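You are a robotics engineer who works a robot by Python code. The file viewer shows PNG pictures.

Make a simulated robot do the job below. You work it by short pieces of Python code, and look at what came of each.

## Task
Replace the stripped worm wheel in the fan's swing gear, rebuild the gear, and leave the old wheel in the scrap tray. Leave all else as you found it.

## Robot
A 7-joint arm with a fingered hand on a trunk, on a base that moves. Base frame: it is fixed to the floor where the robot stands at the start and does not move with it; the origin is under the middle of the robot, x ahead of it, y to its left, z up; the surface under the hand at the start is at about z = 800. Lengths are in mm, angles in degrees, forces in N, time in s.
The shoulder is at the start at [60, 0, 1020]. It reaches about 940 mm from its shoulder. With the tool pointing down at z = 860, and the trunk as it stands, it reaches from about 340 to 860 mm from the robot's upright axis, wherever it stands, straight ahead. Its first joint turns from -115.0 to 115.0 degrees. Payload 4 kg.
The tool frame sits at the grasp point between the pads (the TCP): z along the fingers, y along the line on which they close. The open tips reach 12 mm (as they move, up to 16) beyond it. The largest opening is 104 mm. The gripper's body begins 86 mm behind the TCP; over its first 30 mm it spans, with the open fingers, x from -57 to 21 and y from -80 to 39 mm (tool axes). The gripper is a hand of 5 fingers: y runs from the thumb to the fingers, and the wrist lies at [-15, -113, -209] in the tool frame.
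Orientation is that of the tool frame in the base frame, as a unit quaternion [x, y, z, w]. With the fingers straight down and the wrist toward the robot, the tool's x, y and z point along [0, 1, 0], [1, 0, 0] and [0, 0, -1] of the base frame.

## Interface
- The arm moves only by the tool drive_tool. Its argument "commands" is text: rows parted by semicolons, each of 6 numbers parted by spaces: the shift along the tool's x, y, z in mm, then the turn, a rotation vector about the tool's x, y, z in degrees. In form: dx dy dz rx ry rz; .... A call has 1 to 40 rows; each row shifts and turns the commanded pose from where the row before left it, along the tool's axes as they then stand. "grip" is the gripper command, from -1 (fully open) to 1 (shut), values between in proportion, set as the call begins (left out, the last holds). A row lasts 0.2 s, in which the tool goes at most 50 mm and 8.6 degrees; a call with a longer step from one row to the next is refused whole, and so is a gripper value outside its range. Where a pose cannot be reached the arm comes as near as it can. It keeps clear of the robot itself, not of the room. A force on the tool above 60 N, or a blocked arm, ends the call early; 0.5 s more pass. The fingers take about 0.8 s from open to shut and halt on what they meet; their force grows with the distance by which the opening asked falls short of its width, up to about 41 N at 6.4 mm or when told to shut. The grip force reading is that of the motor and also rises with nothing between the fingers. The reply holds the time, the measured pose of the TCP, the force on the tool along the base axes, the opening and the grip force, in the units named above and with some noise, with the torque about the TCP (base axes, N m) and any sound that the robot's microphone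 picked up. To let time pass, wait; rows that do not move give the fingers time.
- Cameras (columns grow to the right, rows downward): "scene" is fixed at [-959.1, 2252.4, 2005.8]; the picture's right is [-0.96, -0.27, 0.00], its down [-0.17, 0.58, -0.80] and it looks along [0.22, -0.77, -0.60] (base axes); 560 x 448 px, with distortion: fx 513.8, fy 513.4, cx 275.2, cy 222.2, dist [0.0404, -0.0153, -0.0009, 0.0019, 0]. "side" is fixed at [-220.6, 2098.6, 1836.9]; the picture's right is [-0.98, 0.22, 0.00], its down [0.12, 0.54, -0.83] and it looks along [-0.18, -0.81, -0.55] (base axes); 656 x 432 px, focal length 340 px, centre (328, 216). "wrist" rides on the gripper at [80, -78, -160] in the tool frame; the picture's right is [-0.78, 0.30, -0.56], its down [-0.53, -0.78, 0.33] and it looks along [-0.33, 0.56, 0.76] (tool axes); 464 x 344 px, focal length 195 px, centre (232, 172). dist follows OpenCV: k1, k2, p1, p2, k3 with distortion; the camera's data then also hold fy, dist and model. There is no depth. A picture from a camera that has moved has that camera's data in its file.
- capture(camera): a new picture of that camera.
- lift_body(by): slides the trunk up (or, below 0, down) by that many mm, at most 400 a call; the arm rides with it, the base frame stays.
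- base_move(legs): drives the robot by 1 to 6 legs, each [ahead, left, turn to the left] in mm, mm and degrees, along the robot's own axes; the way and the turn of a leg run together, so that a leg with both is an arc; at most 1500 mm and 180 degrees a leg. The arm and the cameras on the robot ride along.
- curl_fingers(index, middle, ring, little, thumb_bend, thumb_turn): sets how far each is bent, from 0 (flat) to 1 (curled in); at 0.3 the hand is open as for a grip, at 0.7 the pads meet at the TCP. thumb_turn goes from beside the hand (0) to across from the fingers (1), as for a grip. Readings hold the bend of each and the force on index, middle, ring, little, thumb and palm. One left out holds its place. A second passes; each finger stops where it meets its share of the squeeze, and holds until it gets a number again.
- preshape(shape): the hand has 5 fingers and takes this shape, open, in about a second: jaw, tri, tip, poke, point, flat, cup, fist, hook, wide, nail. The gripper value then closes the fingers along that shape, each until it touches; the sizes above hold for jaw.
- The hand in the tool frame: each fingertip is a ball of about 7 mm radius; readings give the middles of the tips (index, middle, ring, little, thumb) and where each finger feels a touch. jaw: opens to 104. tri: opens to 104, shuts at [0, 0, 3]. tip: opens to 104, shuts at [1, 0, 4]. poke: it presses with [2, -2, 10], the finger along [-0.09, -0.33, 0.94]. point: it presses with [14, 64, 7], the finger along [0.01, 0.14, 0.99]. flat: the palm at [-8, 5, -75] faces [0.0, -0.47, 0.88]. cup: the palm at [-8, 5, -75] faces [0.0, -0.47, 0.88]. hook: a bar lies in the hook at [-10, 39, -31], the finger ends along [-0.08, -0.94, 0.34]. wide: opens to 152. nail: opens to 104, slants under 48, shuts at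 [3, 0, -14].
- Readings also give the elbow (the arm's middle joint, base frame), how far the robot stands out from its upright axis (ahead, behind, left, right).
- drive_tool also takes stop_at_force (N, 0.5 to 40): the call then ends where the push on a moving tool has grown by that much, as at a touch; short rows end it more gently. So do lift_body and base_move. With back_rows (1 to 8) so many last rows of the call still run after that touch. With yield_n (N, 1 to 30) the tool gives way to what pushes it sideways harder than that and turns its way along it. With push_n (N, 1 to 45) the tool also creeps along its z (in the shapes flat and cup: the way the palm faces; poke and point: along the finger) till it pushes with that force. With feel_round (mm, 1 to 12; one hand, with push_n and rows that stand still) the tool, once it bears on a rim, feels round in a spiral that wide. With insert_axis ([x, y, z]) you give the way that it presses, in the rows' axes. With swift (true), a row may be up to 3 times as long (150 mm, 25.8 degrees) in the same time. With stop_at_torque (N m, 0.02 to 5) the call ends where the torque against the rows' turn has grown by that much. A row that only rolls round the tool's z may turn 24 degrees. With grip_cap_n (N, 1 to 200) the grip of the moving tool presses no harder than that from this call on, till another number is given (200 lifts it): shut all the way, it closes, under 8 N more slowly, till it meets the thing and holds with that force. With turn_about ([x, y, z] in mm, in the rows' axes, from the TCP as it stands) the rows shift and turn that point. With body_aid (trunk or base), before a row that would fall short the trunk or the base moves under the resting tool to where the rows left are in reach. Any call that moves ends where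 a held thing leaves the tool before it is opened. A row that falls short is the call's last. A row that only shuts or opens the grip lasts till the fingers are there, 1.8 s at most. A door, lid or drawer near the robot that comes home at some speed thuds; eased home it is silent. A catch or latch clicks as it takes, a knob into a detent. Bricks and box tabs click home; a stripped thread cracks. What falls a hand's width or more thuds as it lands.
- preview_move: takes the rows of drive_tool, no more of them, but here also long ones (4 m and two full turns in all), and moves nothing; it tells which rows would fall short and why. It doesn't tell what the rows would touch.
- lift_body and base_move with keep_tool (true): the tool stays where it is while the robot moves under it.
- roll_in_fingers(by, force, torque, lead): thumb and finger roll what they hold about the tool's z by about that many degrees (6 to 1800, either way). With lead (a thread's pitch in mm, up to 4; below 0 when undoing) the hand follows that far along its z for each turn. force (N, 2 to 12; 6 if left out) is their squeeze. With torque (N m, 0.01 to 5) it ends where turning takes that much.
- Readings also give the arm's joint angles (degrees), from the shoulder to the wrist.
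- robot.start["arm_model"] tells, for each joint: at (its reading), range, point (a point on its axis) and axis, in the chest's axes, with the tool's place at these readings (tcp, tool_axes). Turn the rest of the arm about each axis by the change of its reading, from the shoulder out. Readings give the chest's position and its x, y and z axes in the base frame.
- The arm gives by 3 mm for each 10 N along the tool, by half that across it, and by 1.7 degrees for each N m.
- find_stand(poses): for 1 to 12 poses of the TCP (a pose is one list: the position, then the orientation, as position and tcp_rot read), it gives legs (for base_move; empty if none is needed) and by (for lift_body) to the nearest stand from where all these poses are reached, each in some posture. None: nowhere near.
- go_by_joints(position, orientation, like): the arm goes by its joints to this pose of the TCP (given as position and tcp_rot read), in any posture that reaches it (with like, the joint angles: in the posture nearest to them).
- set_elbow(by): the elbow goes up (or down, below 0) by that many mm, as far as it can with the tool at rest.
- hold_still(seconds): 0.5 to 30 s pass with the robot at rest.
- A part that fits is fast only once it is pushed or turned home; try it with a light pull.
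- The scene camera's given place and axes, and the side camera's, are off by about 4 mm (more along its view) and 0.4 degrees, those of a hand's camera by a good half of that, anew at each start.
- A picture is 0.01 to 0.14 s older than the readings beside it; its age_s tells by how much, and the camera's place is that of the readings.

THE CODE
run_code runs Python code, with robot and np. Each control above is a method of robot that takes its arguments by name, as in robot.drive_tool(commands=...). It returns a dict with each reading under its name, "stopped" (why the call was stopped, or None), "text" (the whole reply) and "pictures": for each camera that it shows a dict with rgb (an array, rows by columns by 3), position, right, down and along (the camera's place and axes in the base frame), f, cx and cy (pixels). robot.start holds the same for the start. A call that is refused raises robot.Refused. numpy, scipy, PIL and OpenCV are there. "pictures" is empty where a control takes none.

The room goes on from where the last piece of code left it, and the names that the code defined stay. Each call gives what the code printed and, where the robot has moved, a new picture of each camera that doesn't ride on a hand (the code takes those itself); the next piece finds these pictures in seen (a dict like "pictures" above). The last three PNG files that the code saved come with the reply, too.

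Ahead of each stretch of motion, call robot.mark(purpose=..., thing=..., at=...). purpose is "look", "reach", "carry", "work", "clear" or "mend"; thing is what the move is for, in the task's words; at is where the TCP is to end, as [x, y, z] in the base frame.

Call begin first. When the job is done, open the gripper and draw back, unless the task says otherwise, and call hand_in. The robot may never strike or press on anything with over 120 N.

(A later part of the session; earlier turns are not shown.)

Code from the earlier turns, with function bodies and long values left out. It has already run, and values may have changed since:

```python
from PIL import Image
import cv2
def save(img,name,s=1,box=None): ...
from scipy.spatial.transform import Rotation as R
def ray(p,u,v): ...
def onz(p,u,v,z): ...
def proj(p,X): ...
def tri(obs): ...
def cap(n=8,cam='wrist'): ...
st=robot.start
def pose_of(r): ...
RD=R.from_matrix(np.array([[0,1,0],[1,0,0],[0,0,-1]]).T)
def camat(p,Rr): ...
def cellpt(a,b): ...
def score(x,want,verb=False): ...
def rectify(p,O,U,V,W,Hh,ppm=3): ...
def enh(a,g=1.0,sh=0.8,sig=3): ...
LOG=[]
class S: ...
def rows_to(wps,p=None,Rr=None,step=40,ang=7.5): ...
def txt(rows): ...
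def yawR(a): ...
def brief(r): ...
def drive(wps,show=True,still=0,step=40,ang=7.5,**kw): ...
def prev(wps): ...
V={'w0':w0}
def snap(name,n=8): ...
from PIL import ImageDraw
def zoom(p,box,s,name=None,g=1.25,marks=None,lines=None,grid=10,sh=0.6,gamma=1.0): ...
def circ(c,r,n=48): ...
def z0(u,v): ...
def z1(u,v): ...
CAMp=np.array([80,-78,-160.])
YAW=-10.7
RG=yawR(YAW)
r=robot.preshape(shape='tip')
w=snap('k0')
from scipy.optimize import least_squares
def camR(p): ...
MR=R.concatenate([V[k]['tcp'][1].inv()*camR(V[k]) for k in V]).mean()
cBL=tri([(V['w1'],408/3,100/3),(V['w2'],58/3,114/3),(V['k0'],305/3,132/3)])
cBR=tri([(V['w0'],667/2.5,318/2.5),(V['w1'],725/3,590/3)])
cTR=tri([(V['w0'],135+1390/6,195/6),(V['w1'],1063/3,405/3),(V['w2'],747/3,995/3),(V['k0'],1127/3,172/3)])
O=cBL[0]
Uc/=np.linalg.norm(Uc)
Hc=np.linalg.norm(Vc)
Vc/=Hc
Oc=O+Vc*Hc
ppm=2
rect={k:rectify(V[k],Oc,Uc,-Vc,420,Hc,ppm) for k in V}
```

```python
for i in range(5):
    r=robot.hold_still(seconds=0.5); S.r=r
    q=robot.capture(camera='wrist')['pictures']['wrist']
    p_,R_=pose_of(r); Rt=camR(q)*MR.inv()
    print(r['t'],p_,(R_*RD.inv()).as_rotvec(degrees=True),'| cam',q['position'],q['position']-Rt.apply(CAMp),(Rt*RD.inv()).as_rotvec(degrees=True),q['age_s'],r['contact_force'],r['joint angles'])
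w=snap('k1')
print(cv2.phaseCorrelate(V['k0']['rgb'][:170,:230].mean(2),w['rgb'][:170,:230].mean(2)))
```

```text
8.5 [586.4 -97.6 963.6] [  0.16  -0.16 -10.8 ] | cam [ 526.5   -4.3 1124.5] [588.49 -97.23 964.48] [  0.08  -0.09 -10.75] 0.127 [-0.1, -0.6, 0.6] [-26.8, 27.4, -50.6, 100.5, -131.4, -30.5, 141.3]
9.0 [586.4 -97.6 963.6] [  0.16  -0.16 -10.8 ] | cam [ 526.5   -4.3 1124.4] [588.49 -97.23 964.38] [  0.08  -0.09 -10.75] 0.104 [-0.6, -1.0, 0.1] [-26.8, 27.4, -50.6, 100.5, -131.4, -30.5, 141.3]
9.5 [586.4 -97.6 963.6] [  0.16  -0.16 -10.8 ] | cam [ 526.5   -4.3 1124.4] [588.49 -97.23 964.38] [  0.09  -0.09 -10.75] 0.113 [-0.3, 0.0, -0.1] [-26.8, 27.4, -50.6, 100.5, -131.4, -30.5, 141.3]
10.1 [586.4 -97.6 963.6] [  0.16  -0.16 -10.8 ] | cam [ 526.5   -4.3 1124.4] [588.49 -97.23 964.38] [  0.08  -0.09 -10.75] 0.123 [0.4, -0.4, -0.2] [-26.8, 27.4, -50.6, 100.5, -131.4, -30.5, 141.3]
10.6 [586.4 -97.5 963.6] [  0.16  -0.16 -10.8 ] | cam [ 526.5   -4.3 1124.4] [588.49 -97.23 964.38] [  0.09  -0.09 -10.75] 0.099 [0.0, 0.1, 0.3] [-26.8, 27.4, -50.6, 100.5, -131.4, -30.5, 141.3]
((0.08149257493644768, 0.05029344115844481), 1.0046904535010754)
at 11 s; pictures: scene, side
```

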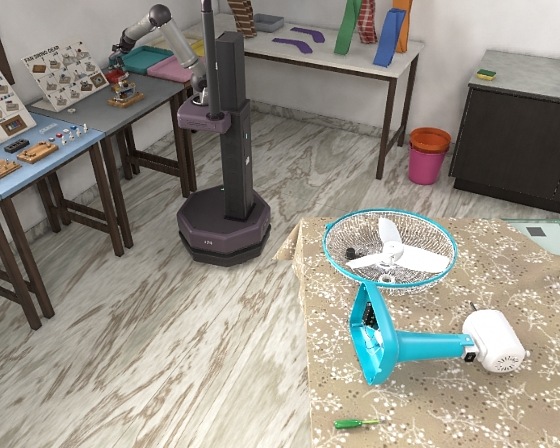

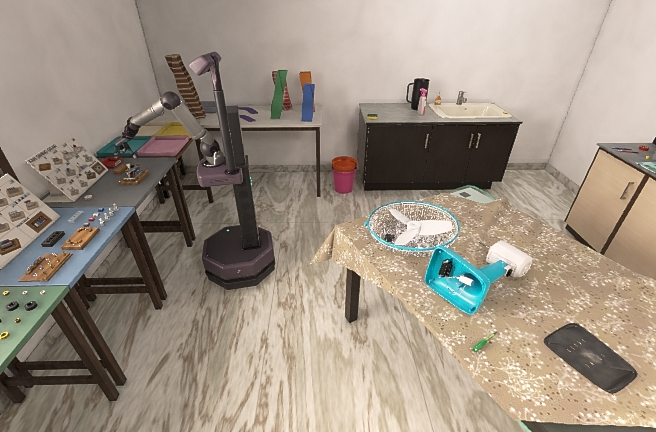

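```python
handmask=np.zeros((344,464),np.uint8)
cv2.fillPoly(handmask,[np.array([(228,160),(250,140),(290,128),(340,150),(400,205),(464,200),(464,344),(335,344),(335,300),(295,250),(230,285),(192,285),(190,260),(226,230),(238,195)],np.int32)],1)
handmask=cv2.dilate(handmask,np.ones((7,7),np.uint8))
def rectmask(p,O,U,Vv,W,Hh,ppm):
    q=dict(p); q['rgb']=(1-handmask).astype(np.float32); return rectify(q,O,U,Vv,W,Hh,ppm)>0.97
def match(a,b,ma,mb,c,h=30,sr=14):
    x,y=c
    if min(x,y)<h+sr or x+h+sr>=a.shape[1] or y+h+sr>=a.shape[0]: return None
    if not ma[y-h:y+h,x-h:x+h].all() or not mb[y-h-6:y+h+6,x-h-6:x+h+6].all(): return None
    T=a[y-h:y+h,x-h:x+h];I=b[y-h-sr:y+h+sr,x-h-sr:x+h+sr]
    if T.std()<12: return None
    m=cv2.matchTemplate(I,T,cv2.TM_CCOEFF_NORMED);_,mx,_,(i,j)=cv2.minMaxLoc(m)
    if mx<0.9 or i in(0,2*sr) or j in(0,2*sr): return None
    dx=0.5*(m[j,i-1]-m[j,i+1])/(m[j,i-1]-2*m[j,i]+m[j,i+1]);dy=0.5*(m[j-1,i]-m[j+1,i])/(m[j-1,i]-2*m[j,i]+m[j+1,i])
    return np.array([i+dx-sr,j+dy-sr])
OBS={}  # point name -> {view:(u,v)}
def cardobs(keys,ref='k1'):
    rc={k:rectify(V[k],Oc,Uc,-Vc,420,Hc,2) for k in keys+[ref]}
    mk={k:rectmask(V[k],Oc,Uc,-Vc,420,Hc,2) for k in rc}
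    for x in range(50,800,50):
        for y in range(50,560,50):
            for k in keys:
                d=match(rc[ref],rc[k],mk[ref],mk[k],(x,y))
                if d is None: continue
                o=OBS.setdefault('c%d_%d'%(x,y),{})
                o[ref]=proj(V[ref],Oc+Uc*x/2-Vc*y/2)
                o[k]=proj(V[k],Oc+Uc*(x+d[0])/2-Vc*(y+d[1])/2)
cardobs(['w0','w1','w2'])
print(len(OBS),{k:sum(k in o for o in OBS.values()) for k in V})
for n,o in list(OBS.items())[::4]:
    print(n,list(o),*tri([(V[k],*o[k]) for k in o]))
zoom(V['k1'],(105,165,255,295),9,'a.png')
```

```text
93 {'w0': 58, 'w1': 68, 'w2': 73, 'k0': 0, 'k1': 93}
c50_500 ['k1', 'w1', 'w2'] [884.56  96.97 842.55] [array([-0.3, -0.2]), array([0.3, 0.3]), array([-0.2, -0.2])]
c100_550 ['k1', 'w1', 'w2'] [867.2   74.27 821.4 ] [array([-0.3, -0.2]), array([0.3, 0.3]), array([-0.2, -0.1])]
c150_550 ['k1', 'w1', 'w2'] [863.31  49.62 821.33] [array([-0.3, -0.2]), array([0.3, 0.2]), array([-0.1, -0.1])]
c200_500 ['k1', 'w1', 'w2'] [872.02  22.89 843.29] [array([-0.3, -0.2]), array([0.3, 0.2]), array([-0.1, -0. ])]
c250_450 ['k1', 'w1', 'w2'] [880.24  -3.95 865.75] [array([-0.2, -0.3]), array([0.3, 0.3]), array([-0.3, -0.2])]
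c300_350 ['k1', 'w1', 'w2'] [900.84 -32.49 909.86] [array([-0.2, -0.3]), array([0.4, 0.3]), array([-0.4, -0.2])]
c300_550 ['k1', 'w0', 'w1', 'w2'] [849.93 -24.57 822.62] [array([-0.4, -0.2]), array([0.5, 0.1]), array([0.2, 0.2]), array([-0.8, -0.5])]
c350_400 ['k1', 'w0', 'w1', 'w2'] [884.04 -55.16 888.17] [array([-0.4, -0.2]), array([0.5, 0. ]), array([0.1, 0.1]), array([-0.8, -0.3])]
c400_200 ['k1', 'w1', 'w2'] [929.79 -87.58 975.76] [array([ 0. , -0.5]), array([0.4, 0.2]), array([-0.7, -0.2])]
c400_450 ['k1', 'w0', 'w1', 'w2'] [867.   -78.14 866.71] [array([-0.4, -0.2]), array([0.6, 0. ]), array([0.1, 0.1]), array([-0.8, -0.3])]
c450_250 ['k1', 'w1', 'w2'] [ 913.17 -110.54  954.43] [array([-0. , -0.3]), array([0.4, 0.2]), array([-0.6, -0.2])]
c450_550 ['k1', 'w0', 'w1', 'w2'] [837.15 -99.41 823.44] [array([-0.3, -0.2]), array([0.5, 0. ]), array([0.2, 0.1]), array([-1. , -0.4])]
c500_300 ['k1', 'w0', 'w1', 'w2'] [ 896.75 -133.44  932.61] [array([-0.3, -0.2]), array([ 0.7, -0.2]), array([0.1, 0. ]), array([-1. , -0.3])]
c500_500 ['k1', 'w0', 'w1', 'w2'] [ 846.24 -126.47  845.1 ] [array([-0.3, -0.1]), array([ 0.6, -0. ]), array([0.1, 0.1]), array([-1. , -0.3])]
c550_200 ['k1', 'w0', 'w1'] [ 913.74 -160.57  977.16] [array([-0.4,  0.2]), array([ 0.5, -0.4]), array([-0.2,  0.2])]
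c550_400 ['k1', 'w0', 'w2'] [ 867.03 -154.95  889.56] [array([-0.2, -0.1]), array([ 0.7, -0.1]), array([-1. , -0.3])]
c600_50 ['k1', 'w1'] [ 944.43 -189.4  1042.49] [array([-0., -0.]), array([0., 0.])]
c600_250 ['k1', 'w0'] [ 897.8  -183.93  955.59] [array([-0.4,  0.2]), array([ 0.4, -0.2])]
c600_500 ['k1', 'w0', 'w2'] [ 838.08 -176.99  845.37] [array([-0.2, -0.1]), array([ 0.7, -0.1]), array([-1.1, -0.3])]
c650_150 ['k1', 'w0'] [ 918.34 -211.87  998.79] [array([-0.5,  0.4]), array([ 0.5, -0.3])]
c650_400 ['k1', 'w0', 'w2'] [ 859.29 -205.57  889.79] [array([-0.2, -0.1]), array([ 0.7, -0.2]), array([-1. , -0.2])]
c700_200 ['k1', 'w0'] [ 902.18 -235.31  977.73] [array([-0.5,  0.3]), array([ 0.4, -0.3])]
c750_100 ['k1', 'w0', 'w2'] [ 925.78 -264.53 1021.36] [array([-0.1, -0.3]), array([ 1. , -0.5]), array([-1.2, -0.1])]
c750_300 ['k1', 'w0', 'w2'] [ 876.14 -259.03  934.27] [array([-0.2, -0.2]), array([ 0.8, -0.3]), array([-1.1, -0.2])]
at 11 s; pictures: a.png
```

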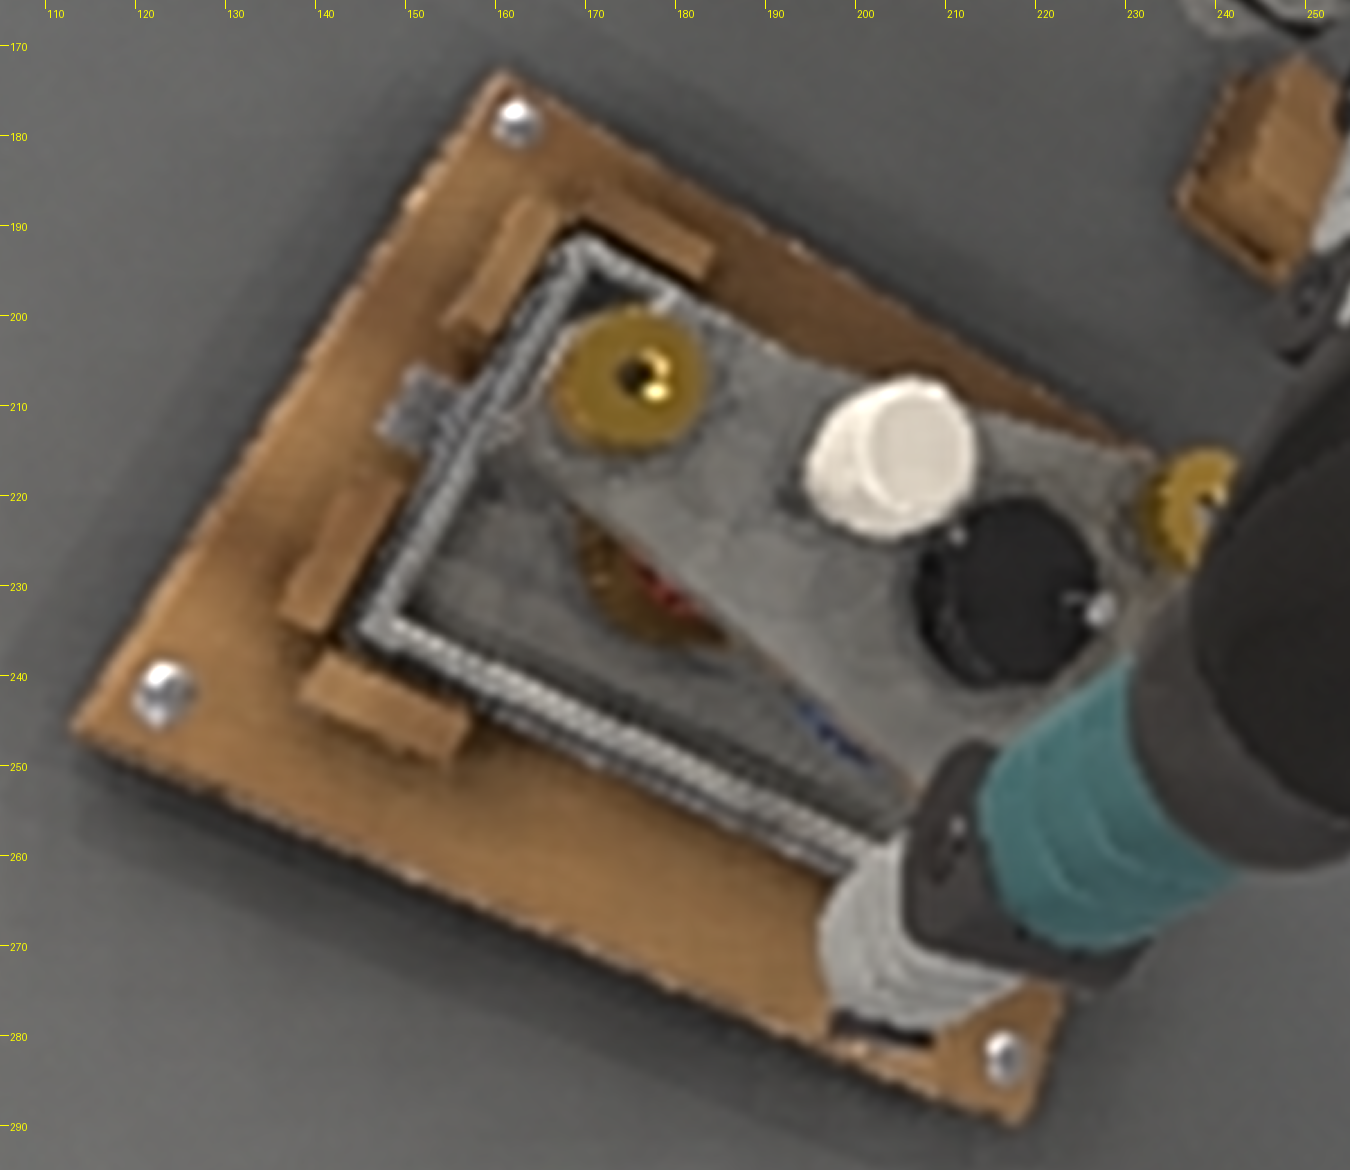

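```python
a0=lambda u,v:np.array([105+u/8,75+v/8]); a1=lambda u,v:np.array([40+u/7,140+v/7]); a2=lambda u,v:np.array([105+u/9,165+v/9])
OBS['s1']={'w0':a0(166,386),'w1':a1(142,391),'k1':a2(163,692)}
OBS['s2']={'w0':a0(735,885),'w1':a1(701,1016),'k1':a2(1004,1057)}
OBS['s4']={'w1':a1(658,117),'k1':a2(517,122)}
OBS['nutA']={'w0':a0(539,164),'w1':a1(658,265),'k1':a2(641,375)}
OBS['nutB']={'w0':a0(830,592),'w1':a1(877,792)}
OBS['nutC']={'w0':a0(956,445),'w1':a1(1066,582),'k1':a2(1212,503)}
OBS['knob']={'w0':a0(716,206),'w1':a1(848,385),'k1':a2(920,450)}
OBS['pin']={'w0':a0(846,431),'w1':a1(938,599),'k1':a2(1100,609)}
OBS['hole1']={'w0':a0(1158,459),'w1':a1(1278,462)}
OBS['wheel']={'w0':np.array([339/2.5,40/2.5]),'w1':np.array([368/3,157/3]),'k1':np.array([305/3,224/3])}
def mkcam(p,x,src='cam'):
    if src=='cam': Rc=camR(p);pc=np.array(p['position'],float);Rt=Rc*MR.inv();pt=pc-Rt.apply(CAMp)
    else: pt,Rt=p['tcp']
    Rc=Rt*MR*R.from_rotvec(x[3:6],degrees=True); M=Rc.as_matrix()
    q=dict(p); q.update(position=pt+Rt.apply(CAMp+x[:3]),right=M[:,0],down=M[:,1],along=M[:,2],f=195.1*(1+x[6]/100)); return q
def ba(keys,src,fsig=0.01,verb=True):
    pts={n:{k:o[k] for k in o if k in keys} for n,o in OBS.items()};pts={n:o for n,o in pts.items() if len(o)>1}
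    def f(x):
        C={k:mkcam(V[k],x,src) for k in keys};res=[]
        for n,o in pts.items():
            A=np.zeros((3,3));b=np.zeros(3)
            for k in o:
                oo,d=ray(C[k],*o[k]);M=np.eye(3)-np.outer(d,d);M/=max(200,np.linalg.norm(oo-[700,-100,850]))**0;A+=M;b+=M@oo
            X=np.linalg.solve(A,b)
            for k in o: res+=list((proj(C[k],X)-o[k])/(0.4 if n[0]=='c' else 0.2))
        return np.r_[res,x[:3]/2.,x[3:6]/0.25,x[6]/fsig]
    o=least_squares(f,np.zeros(7),loss='soft_l1')
    if verb: print(src,keys,o.x,'cost',o.cost,'from',0.5*np.sum(f(np.zeros(7))**2),'sd',np.sqrt(np.diag(np.linalg.inv(o.jac.T@o.jac))))
    return o.x
for src in('cam','tcp'):
    for keys in(['w0','w1','k1'],['w0','w1','k1','w2']):
        x=ba(keys,src)
        C={k:mkcam(V[k],x,src) for k in V}
        for n in('nutA','knob','s1','s2'): print('  ',n,*tri([(C[k],*OBS[n][k]) for k in OBS[n]]))
```

```text
cam ['w0', 'w1', 'k1'] [-2.15 -4.85  1.08  0.16 -0.02  0.68 -0.  ] cost 25.780764813036214 from 276.17344801053594 sd [1.19 1.47 2.26 0.11 0.14 0.13 0.01]
   nutA [591.94 -68.35 888.33] [array([-0.1,  0.1]), array([ 0.3, -0.3]), array([0. , 0.2])]
   knob [585.61 -99.4  914.07] [array([0.4, 0. ]), array([-0.1, -0.1]), array([-0.3,  0.2])]
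   s1 [547.16 -32.2  821.8 ] [array([-0.1,  0.1]), array([ 0.1, -0.3]), array([0.1, 0.2])]
   s2 [ 517.54 -179.93  821.37] [array([0.1, 0. ]), array([-0.2, -0.2]), array([0.1, 0.1])]
cam ['w0', 'w1', 'k1', 'w2'] [-1.47 -6.99 -2.06  0.06  0.07  0.53 -0.  ] cost 36.866320131139204 from 475.5465738803982 sd [1.17 1.46 2.15 0.09 0.09 0.13 0.01]
   nutA [589.66 -68.21 890.69] [array([-0.2,  0.1]), array([ 0.4, -0.4]), array([0. , 0.3])]
   knob [583.34 -99.24 916.61] [array([0.4, 0.1]), array([ 0. , -0.3]), array([-0.3,  0.3])]
   s1 [544.63 -32.19 824.14] [array([-0.2,  0.1]), array([ 0.2, -0.5]), array([0.3, 0.3])]
   s2 [ 514.96 -180.05  824.51] [array([0.1, 0.1]), array([-0.1, -0.3]), array([0.1, 0.2])]
tcp ['w0', 'w1', 'k1'] [ 1.91 -4.63  0.47 -0.15 -0.05  0.1  -0.  ] cost 17.869275524838592 from 189.3688856353146 sd [1.08 1.26 1.9  0.1  0.14 0.11 0.01]
   nutA [589.24 -65.25 887.83] [array([-0.1,  0. ]), array([ 0.3, -0. ]), array([-0.2,  0.1])]
   knob [583.16 -96.08 913.93] [array([ 0.5, -0.1]), array([-0.1,  0.1]), array([-0.5,  0.1])]
   s1 [543.92 -29.73 821.2 ] [array([-0.1,  0. ]), array([ 0.1, -0.1]), array([0.2, 0. ])]
   s2 [ 514.79 -177.36  822.48] [array([0., 0.]), array([-0.2, -0.1]), array([0.1, 0. ])]
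tcp ['w0', 'w1', 'k1', 'w2'] [ 0.2  -8.   -8.04 -0.15  0.06 -0.05  0.  ] cost 55.891856051057445 from 501.74786194463616 sd [1.23 1.57 2.28 0.1  0.09 0.14 0.01]
   nutA [585.73 -66.93 896.15] [array([-0.4, -0.1]), array([0.7, 0.2]), array([-0.2,  0. ])]
   knob [579.71 -97.74 922.3 ] [array([ 0.2, -0.1]), array([0.3, 0.3]), array([-0.6,  0. ])]
   s1 [540.26 -31.64 829.61] [array([-0.5, -0.1]), array([0.6, 0.1]), array([ 0.1, -0. ])]
   s2 [ 511.29 -179.33  831.33] [array([-0.2,  0. ]), array([ 0.2, -0. ]), array([ 0.1, -0. ])]
at 11 s; pictures: none, as the robot has not moved
```

```python
def toolcam(p,x=np.zeros(7)):
    M=(MR*R.from_rotvec(x[3:6],degrees=True)).as_matrix()
    q=dict(p); q.update(position=CAMp+x[:3],right=M[:,0],down=M[:,1],along=M[:,2],f=195.1*(1+x[6]/100)); return q
def ballring(q,c,r):
    d=np.array(c)-q['position'];d/=np.linalg.norm(d);a=np.cross(d,[0,0,1]);a/=np.linalg.norm(a);b=np.cross(d,a)
    t=np.linspace(0,2*np.pi,40); return np.array(c)+r*(np.outer(np.cos(t),a)+np.outer(np.sin(t),b))
q=toolcam(V['k1'])
L=[ballring(q,c,7) for c in S.r['fingertips']]
i1=zoom(q,(185,240,245,295),11,lines=L,g=1.4);i2=zoom(q,(225,150,285,205),11,lines=L,g=1.6)
def hcat(ims,name):
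    W=sum(i.width for i in ims);H=max(i.height for i in ims);o=Image.new('RGB',(W,H));x=0
    for i in ims:o.paste(i,(x,0));x+=i.width
    if name:o.save(name)
    return o
hcat([i1,i2],'a.png')
```

```text
at 11 s; pictures: a.png
```

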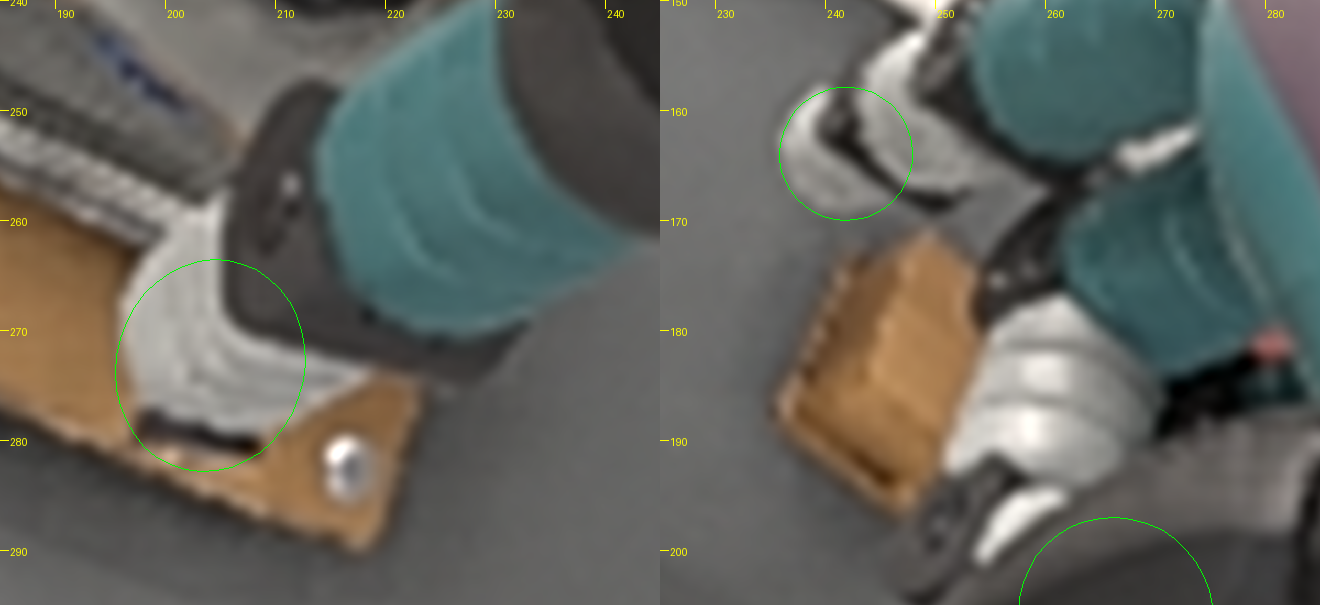

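```python
XM=np.zeros(7)
def C(k,src='tcp'): return mkcam(V[k] if isinstance(k,str) else k,XM,src)
def G(width): return float(np.clip(1-width/52,-1,1))
def sync(): S.p,S.R=pose_of(S.r)
for z in(913,915,917): print(onz(C('k1'),*OBS['knob']['k1'],z),onz(C('k1','cam'),*OBS['knob']['k1'],z))
for n in('nutA','nutB','nutC','knob','pin','s1','s2','s4','hole1','wheel'): print(n,*tri([(C(k),*OBS[n][k]) for k in OBS[n]]))
sync()
robot.mark(purpose='reach',thing='white knob',at=[586,-96.8,911.5])
drive([([586,-96.8,911.5],RG,18)],grip=G(36),still=2)
w=snap('k2');print(S.r['fingertips'])
q=toolcam(w)
zoom(q,(170,150,290,260),10,'a.png',lines=[ballring(q,c,7) for c in (S.r['fingertips'][0],S.r['fingertips'][4])]+[circ([0.6,0,-3.5],7.5)])
```

```text
[ 588.74 -100.36  913.  ] [ 591.  -100.5  913. ]
[588.12 -99.45 915.  ] [590.39 -99.59 915.  ]
[587.51 -98.54 917.  ] [589.78 -98.68 917.  ]
nutA [593.65 -66.87 889.93] [array([ 0. , -0.3]), array([0.6, 0.8]), array([-0.8, -0.2])]
nutB [ 552.28 -154.11  886.89] [array([ 0.1, -0. ]), array([-0.1, -0. ])]
nutC [ 602.8  -163.54  889.05] [array([ 0.2, -0.1]), array([-0.2,  0.4]), array([-0.2, -0.2])]
knob [587.69 -97.56 915.85] [array([ 0.6, -0.4]), array([0.2, 0.9]), array([-1.2, -0.2])]
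pin [ 579.53 -139.99  897.19] [array([ 0.1, -0.3]), array([0.3, 0.9]), array([-0.7, -0.4])]
s1 [548.6  -31.72 823.31] [array([-0. , -0.2]), array([0.5, 0.7]), array([-0.6, -0.1])]
s2 [ 520.04 -178.99  824.25] [array([ 0.1, -0.1]), array([0.1, 0.4]), array([-0.3, -0.1])]
s4 [644.69 -49.79 834.71] [array([0.3, 0. ]), array([-0.3,  0.1])]
hole1 [ 712.03 -237.97  825.34] [array([-0.1,  0. ]), array([0.1, 0. ])]
wheel [793.09  96.47 807.2 ] [array([ 0.1, -0.3]), array([0.5, 0.9]), array([-1. , -0.4])]
t 12.2 p [584.2 -96.7 912.6] rot [ -0.16   0.49 -10.87] F [0.6, -0.7, 0.3] T [0.02, -0.01, 0.03] w 31.0 gf 0.0 ff [0.2, 0.0, 0.0, 0.0, 0.0, 0.0] stop: None
    ['mean force: [-0.05, 0.45, -0.44]', 'touch: [[0.2, 10.1, 2.7], -, -, -, -]', "joints allow a turn about the tool's z of: [30.0, -160.0]"]
[[1.0, 16.9, 2.0], [-9.2, -4.1, -48.7], [-24.8, -6.3, -56.0], [-35.4, -8.6, -63.2], [1.5, -18.3, 1.8]]
at 12 s; pictures: scene, side, a.png
```

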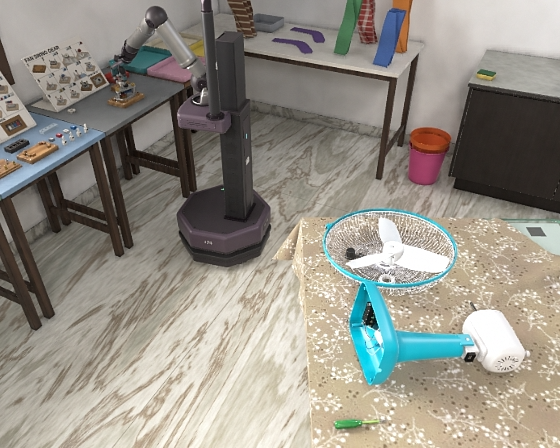

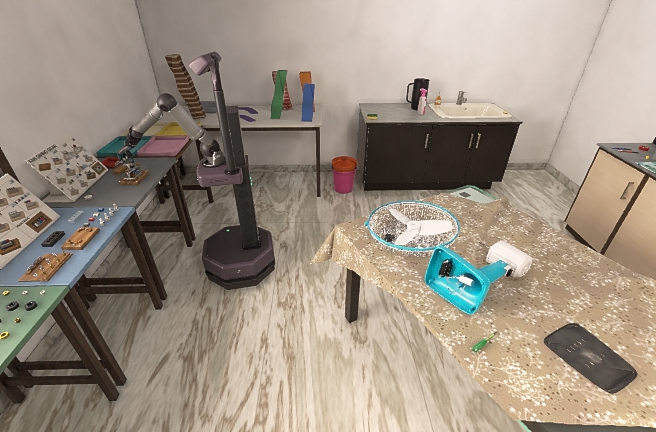

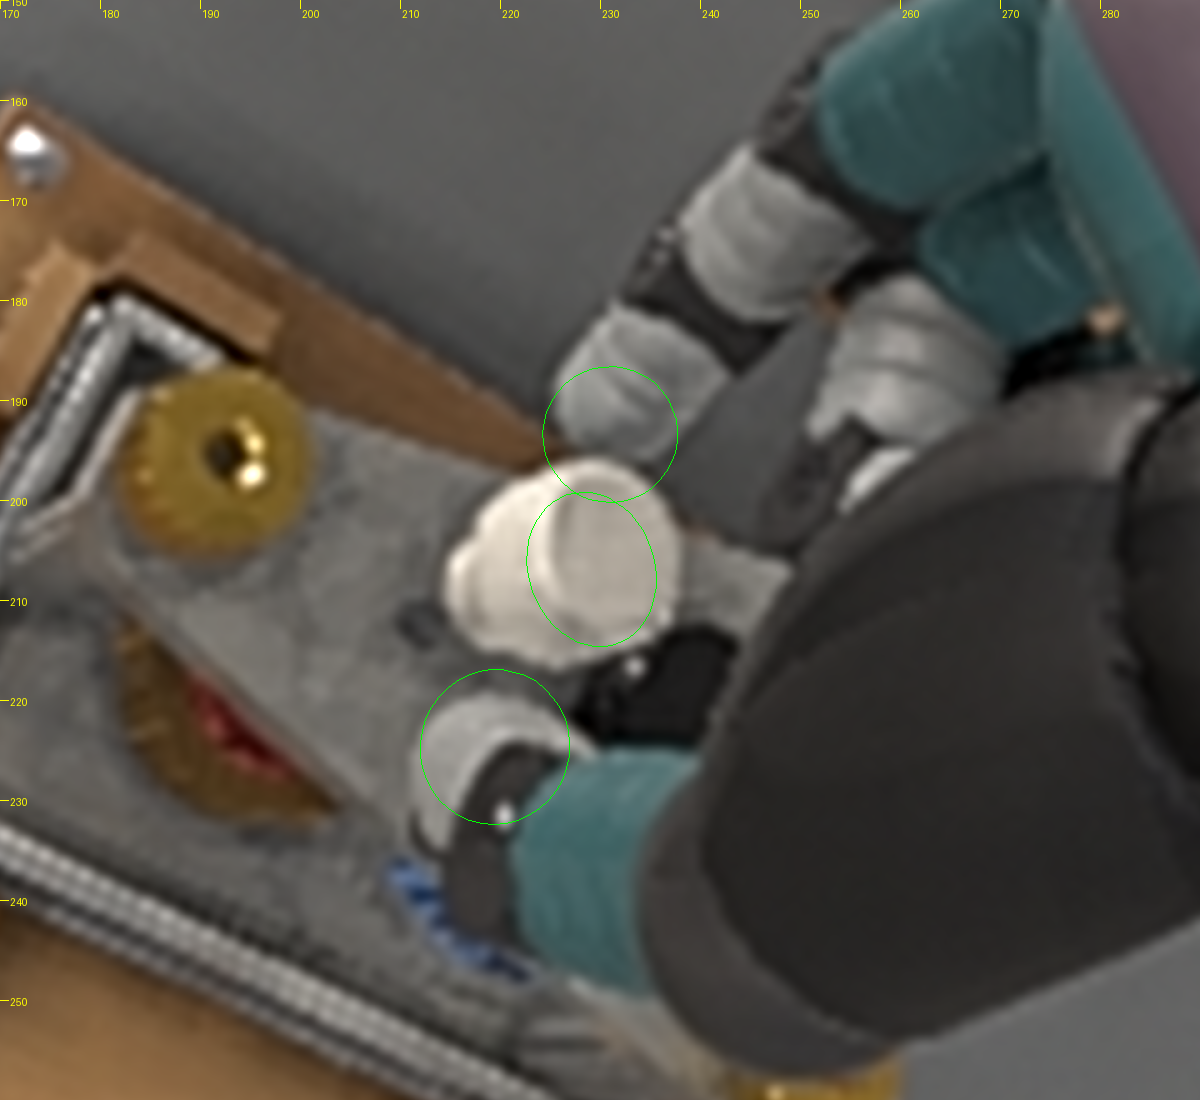

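```python
def wait(s=0.5,show=True):
    r=robot.hold_still(seconds=s); S.r=r
    if show: brief(r); print('   tips',r['fingertips'][0],r['fingertips'][4],'bend',r['bend'])
    return r
def camtcp(p):
    Rt=camR(p)*MR.inv(); return p['position']-Rt.apply(CAMp),Rt
def info(p):
    a,b=camtcp(p); print('   cam-tcp',a,(b*RD.inv()).as_rotvec(degrees=True),'read',p['tcp'][0],(p['tcp'][1]*RD.inv()).as_rotvec(degrees=True))
def tips(q): return [ballring(q,c,7) for c in (S.r['fingertips'][0],S.r['fingertips'][4])]
info(V['k2'])
wait()
w=snap('k3');info(w)
q=toolcam(w)
zoom(q,(170,150,290,260),10,'a.png',lines=tips(q)+[circ([0.6,0,-3.5],7.5)])
```

```text
cam-tcp [585.95 -96.69 912.55] [ -0.18   0.51 -10.75] read [584.2 -96.7 912.6] [ -0.16   0.49 -10.87]
t 12.7 p [584.2 -96.7 912.7] rot [ -0.16   0.49 -10.87] F [-0.4, -0.6, -0.6] T [0.01, -0.04, -0.01] w 33.4 gf 0.0 ff [0.0, 0.0, 0.1, 0.0, 0.0, 0.1] stop: None
    ['mean force: [0.36, 0.15, 0.42]']
   tips [-0.1, 25.0, 3.8] [-0.4, -26.4, 3.4] bend [0.56, 0.93, 0.95, 0.96, 0.57, 1.0]
   cam-tcp [585.94 -96.68 912.53] [ -0.17   0.51 -10.75] read [584.2 -96.7 912.7] [ -0.16   0.49 -10.87]
at 13 s; pictures: scene, side, a.png
```

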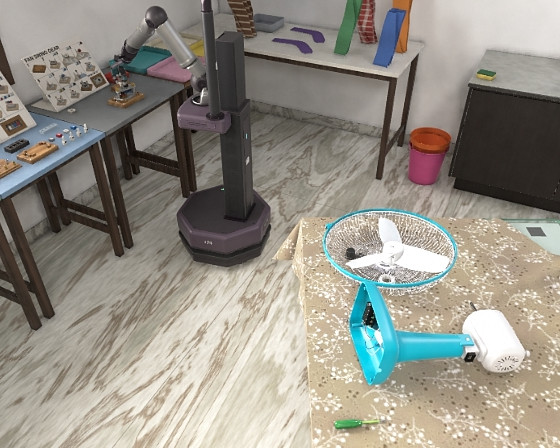

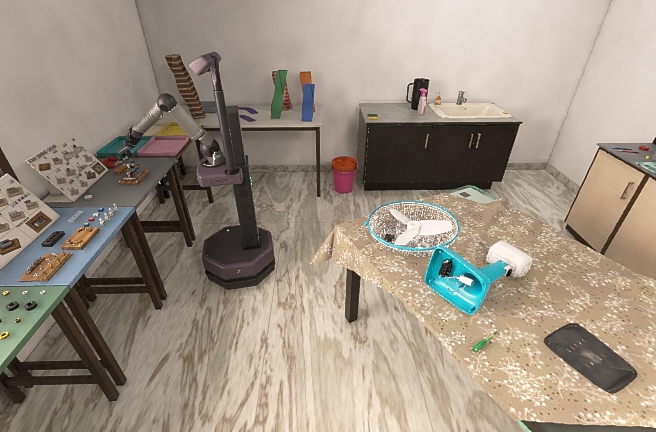

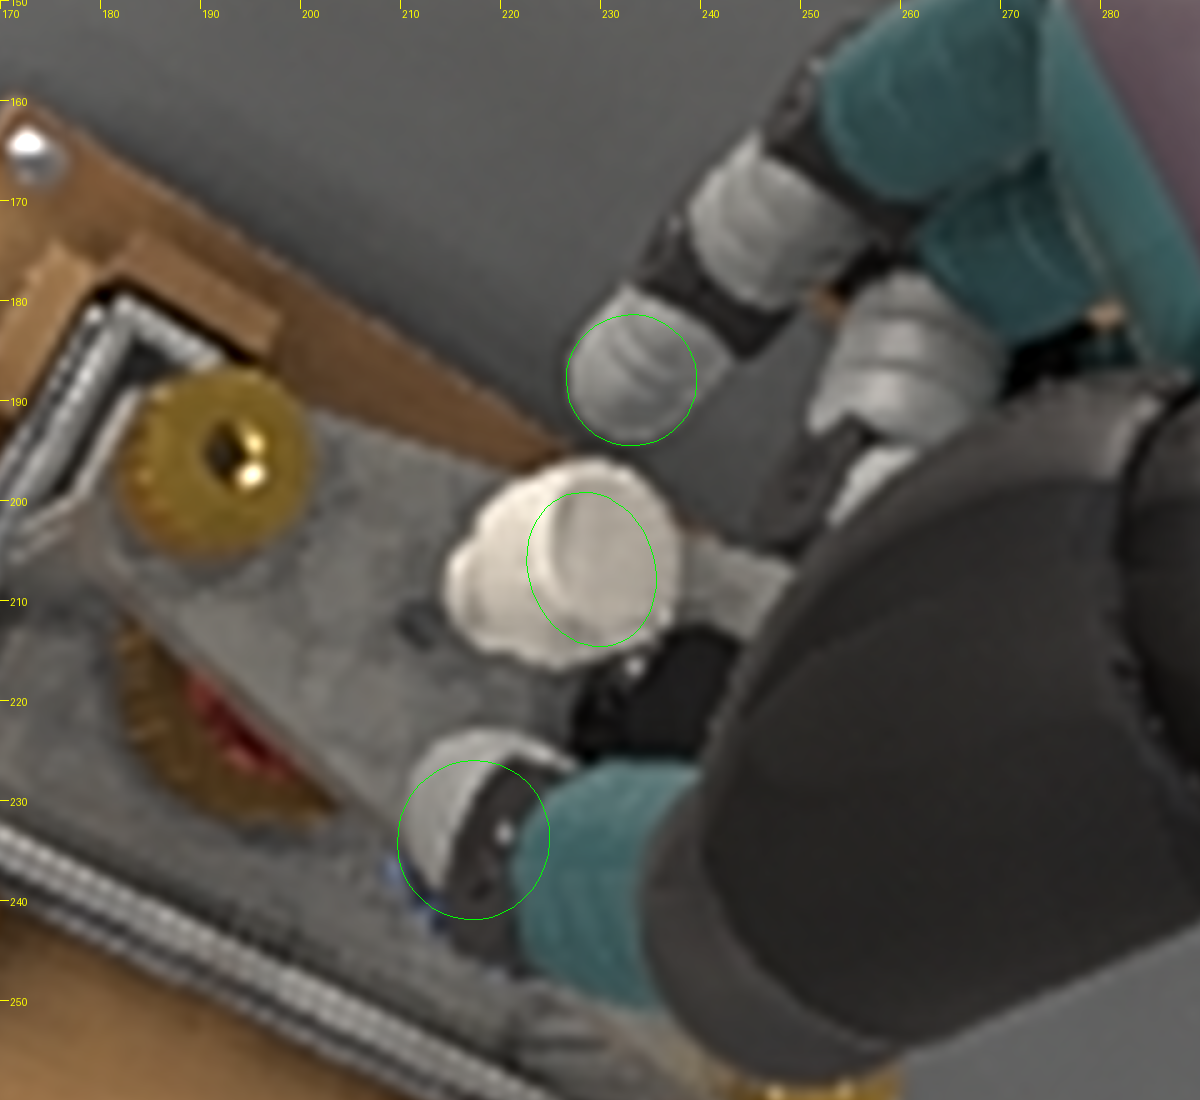

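```python
cardobs(['k3'])
b=lambda u,v:np.array([170+u/10,150+v/10])
OBS['nutA']['k3']=b(231,457);OBS['knob']['k3']=b(607,548);OBS['s4']['k3']=b(33,152)
save(enh(V['k3']['rgb'],1.2,0.5,1),'w.png',3)
print({k:sum(k in o for o in OBS.values()) for k in V})
for src in('cam','tcp'):
    for keys in(['w0','k1','k3'],['w0','w1','k1','k3']):
        x=ba(keys,src)
        Cc={k:mkcam(V[k],x,src) for k in V}
        for n in('nutA','knob'):
            X,e=tri([(Cc[k],*OBS[n][k]) for k in OBS[n]])
            pt,Rt=camtcp(V['k3']) if src=='cam' else V['k3']['tcp']
            print('  ',n,X,e,'tool',Rt.inv().apply(X-pt))
```

```text
{'w0': 67, 'w1': 78, 'w2': 73, 'k0': 0, 'k1': 101, 'k2': 0, 'k3': 67}
cam ['w0', 'k1', 'k3'] [  3.78 -20.59  -1.08   0.08   0.02   0.02  -0.  ] cost 43.718384792653765 from 271.7709832164846 sd [3.96 3.93 2.41 0.17 0.14 0.18 0.01]
   nutA [577.47 -63.09 884.84] [array([0.1, 1.3]), array([-1.1, -3.4]), array([0.6, 1.1]), array([1.5, 0.2])] tool [ 31.53 -14.35  27.71]
   knob [571.5  -94.62 911.45] [array([0.8, 1.2]), array([-1.1, -3.3]), array([0.2, 1. ]), array([1.1, 0.6])] tool [ -0.66 -14.57   1.21]
cam ['w0', 'w1', 'k1', 'k3'] [ -4.29 -10.64 -12.87  -0.22  -0.18   0.23  -0.  ] cost 75.22479003450772 from 343.15061424165714 sd [2.36 2.7  4.62 0.13 0.11 0.17 0.01]
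   nutA [584.08 -70.25 899.21] [array([-0.5,  0.2]), array([ 0.4, -0.2]), array([-0.2,  0.5]), array([ 0.7, -0.6])] tool [25.66 -6.64 13.28]
   knob [ 578.26 -101.51  925.2 ] [array([0.2, 0.1]), array([ 0.1, -0.2]), array([-0.6,  0.3]), array([ 0.4, -0.2])] tool [ -6.23  -6.76 -12.58]
tcp ['w0', 'k1', 'k3'] [ 3.37 -8.71 -0.58 -0.33 -0.1  -0.11 -0.  ] cost 22.305501263543157 from 105.11314259571313 sd [3.84 4.53 2.12 0.2  0.14 0.21 0.01]
   nutA [584.94 -64.15 886.42] [array([-0.1,  0.3]), array([-0.3, -0.8]), array([-0. ,  0.3]), array([ 0.7, -0.1])] tool [32.2  -5.19 26.2 ]
   knob [579.15 -95.22 912.8 ] [array([0.6, 0.3]), array([-0.5, -0.7]), array([-0.4,  0.2]), array([0.4, 0.3])] tool [ 0.5  -5.24 -0.06]
tcp ['w0', 'w1', 'k1', 'k3'] [ 2.68 -4.9  -2.27 -0.44 -0.12  0.04 -0.  ] cost 34.3005492058069 from 328.1395697278474 sd [1.39 1.58 2.59 0.09 0.1  0.11 0.01]
   nutA [588.02 -64.84 888.86] [array([-0.3,  0.1]), array([ 0.3, -0. ]), array([-0.3,  0.2]), array([ 0.5, -0.3])] tool [32.09 -2.07 23.75]
   knob [582.2  -95.84 915.03] [array([ 0.4, -0. ]), array([0.1, 0. ]), array([-0.7,  0. ]), array([0.2, 0.1])] tool [ 0.46 -2.14 -2.31]
at 13 s; pictures: w.png
```

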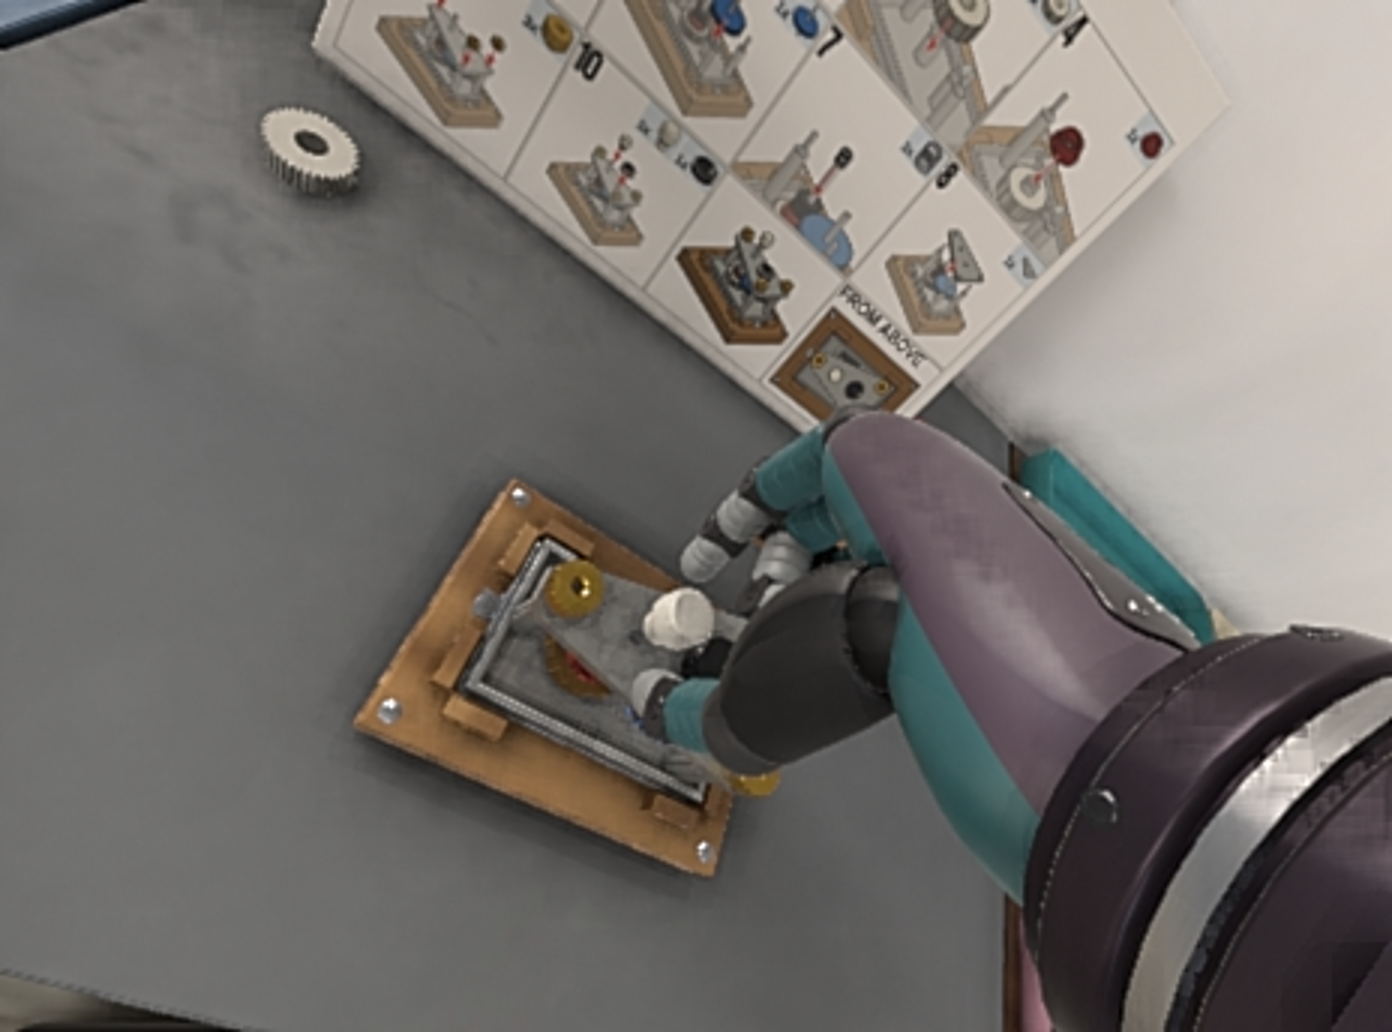

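```python
def rel(d,rot=(0,0,0),n=1,still=0,show=True,**kw):
    rows=[np.r_[d,rot]/n]*n+[np.zeros(6)]*still
    r=robot.drive_tool(commands=txt(rows),**kw); S.r=r
    LOG.append((r['t'],d,rot,{k:v for k,v in r.items() if k!='pictures'}))
    if show: brief(r); print('   tips',r['fingertips'][0],r['fingertips'][4])
    return r
q=toolcam(V['k3']); print([onz(q,230.7,204.8,z) for z in(-4,-3,-2)])
rel([-0.3,1.8,1.0],still=5,grip=1,grip_cap_n=16)
w=snap('k4');info(w);q=toolcam(w)
zoom(q,(170,150,290,260),10,'a.png',lines=tips(q))
```

```text
[array([ 0.14,  2.42, -4.  ]), array([-0.37,  2.93, -3.  ]), array([-0.89,  3.45, -2.  ])]
t 14.5 p [586.1 -96.2 911.8] rot [ -0.16   0.49 -10.87] F [0.9, -0.2, -0.3] T [0.0, -0.05, 0.02] w 11.4 gf 16.3 ff [14.4, 0.1, 0.0, 0.0, 14.5, 0.0] stop: None
    ['mean force: [0.44, 0.15, 0.19]', 'touch: [[1.9, 9.7, 4.1], -, -, -, [-2.5, -8.2, 2.7]]', "joints allow a turn about the tool's z of: [30.0, -160.0]"]
   tips [5.4, 13.3, 4.6] [-2.4, -13.2, 3.0]
   cam-tcp [588.18 -95.99 911.36] [ -0.17   0.5  -10.65] read [586.1 -96.2 911.8] [ -0.16   0.49 -10.87]
at 15 s; pictures: scene, side, a.png
```

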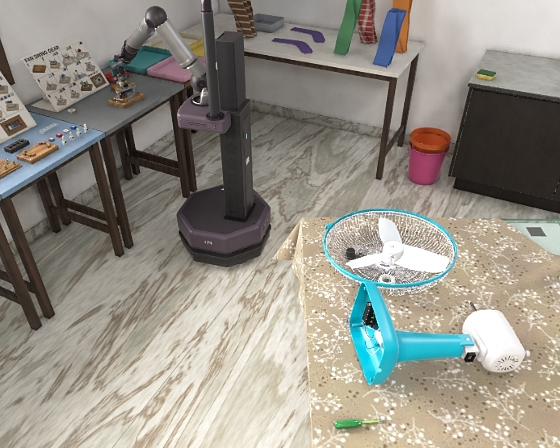

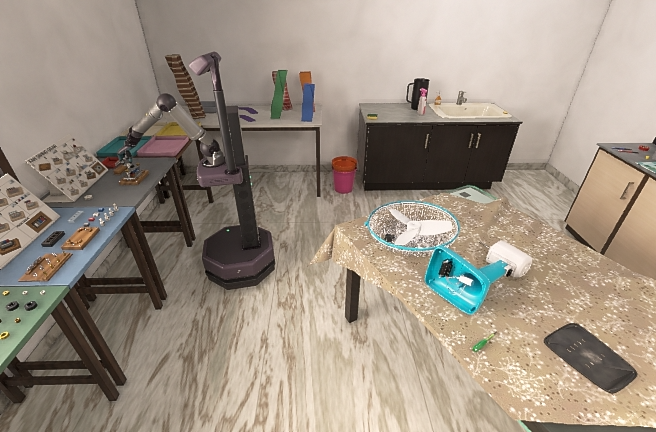

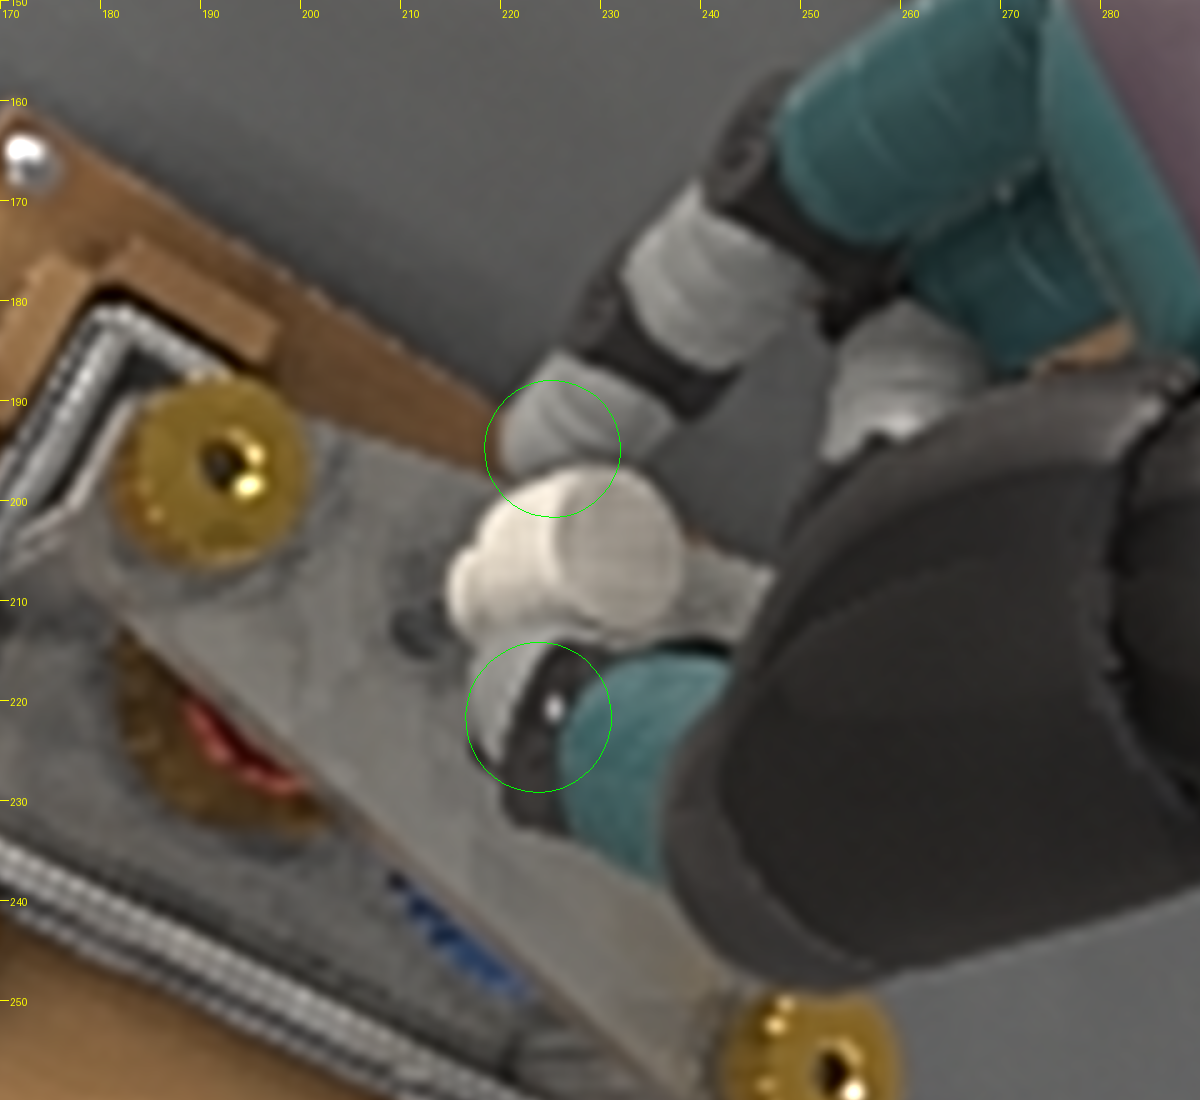

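```python
robot.mark(purpose='mend',thing='white knob',at=[586.6,-96.6,911.8])
r=robot.preshape(shape='tri');S.r=r;brief(r);print(r['fingertips'],r['bend'])
w=snap('k5');info(w);q=toolcam(w)
zoom(q,(170,140,300,290),7,'a.png',lines=[ballring(q,c,7) for c in r['fingertips']])
```

```text
t 15.6 p [586.1 -96.1 911.6] rot [ -0.24   0.57 -10.71] F [-0.2, -0.3, 0.7] T [-0.01, -0.01, -0.02] w 93.7 gf 0.1 ff [0.0, 0.0, 0.0, 0.0, 0.1, 0.0] stop: None
[[8.3, 55.9, 4.6], [-9.5, 49.5, 4.6], [-25.3, -7.7, -59.2], [-37.5, -7.9, -64.8], [0.7, -54.9, 2.7]] [0.33, 0.37, 0.97, 0.99, 0.32, 0.97]
   cam-tcp [588.05 -95.97 911.26] [ -0.18   0.59 -10.63] read [586.1 -96.1 911.6] [ -0.24   0.57 -10.71]
at 16 s; pictures: scene, side, a.png
```

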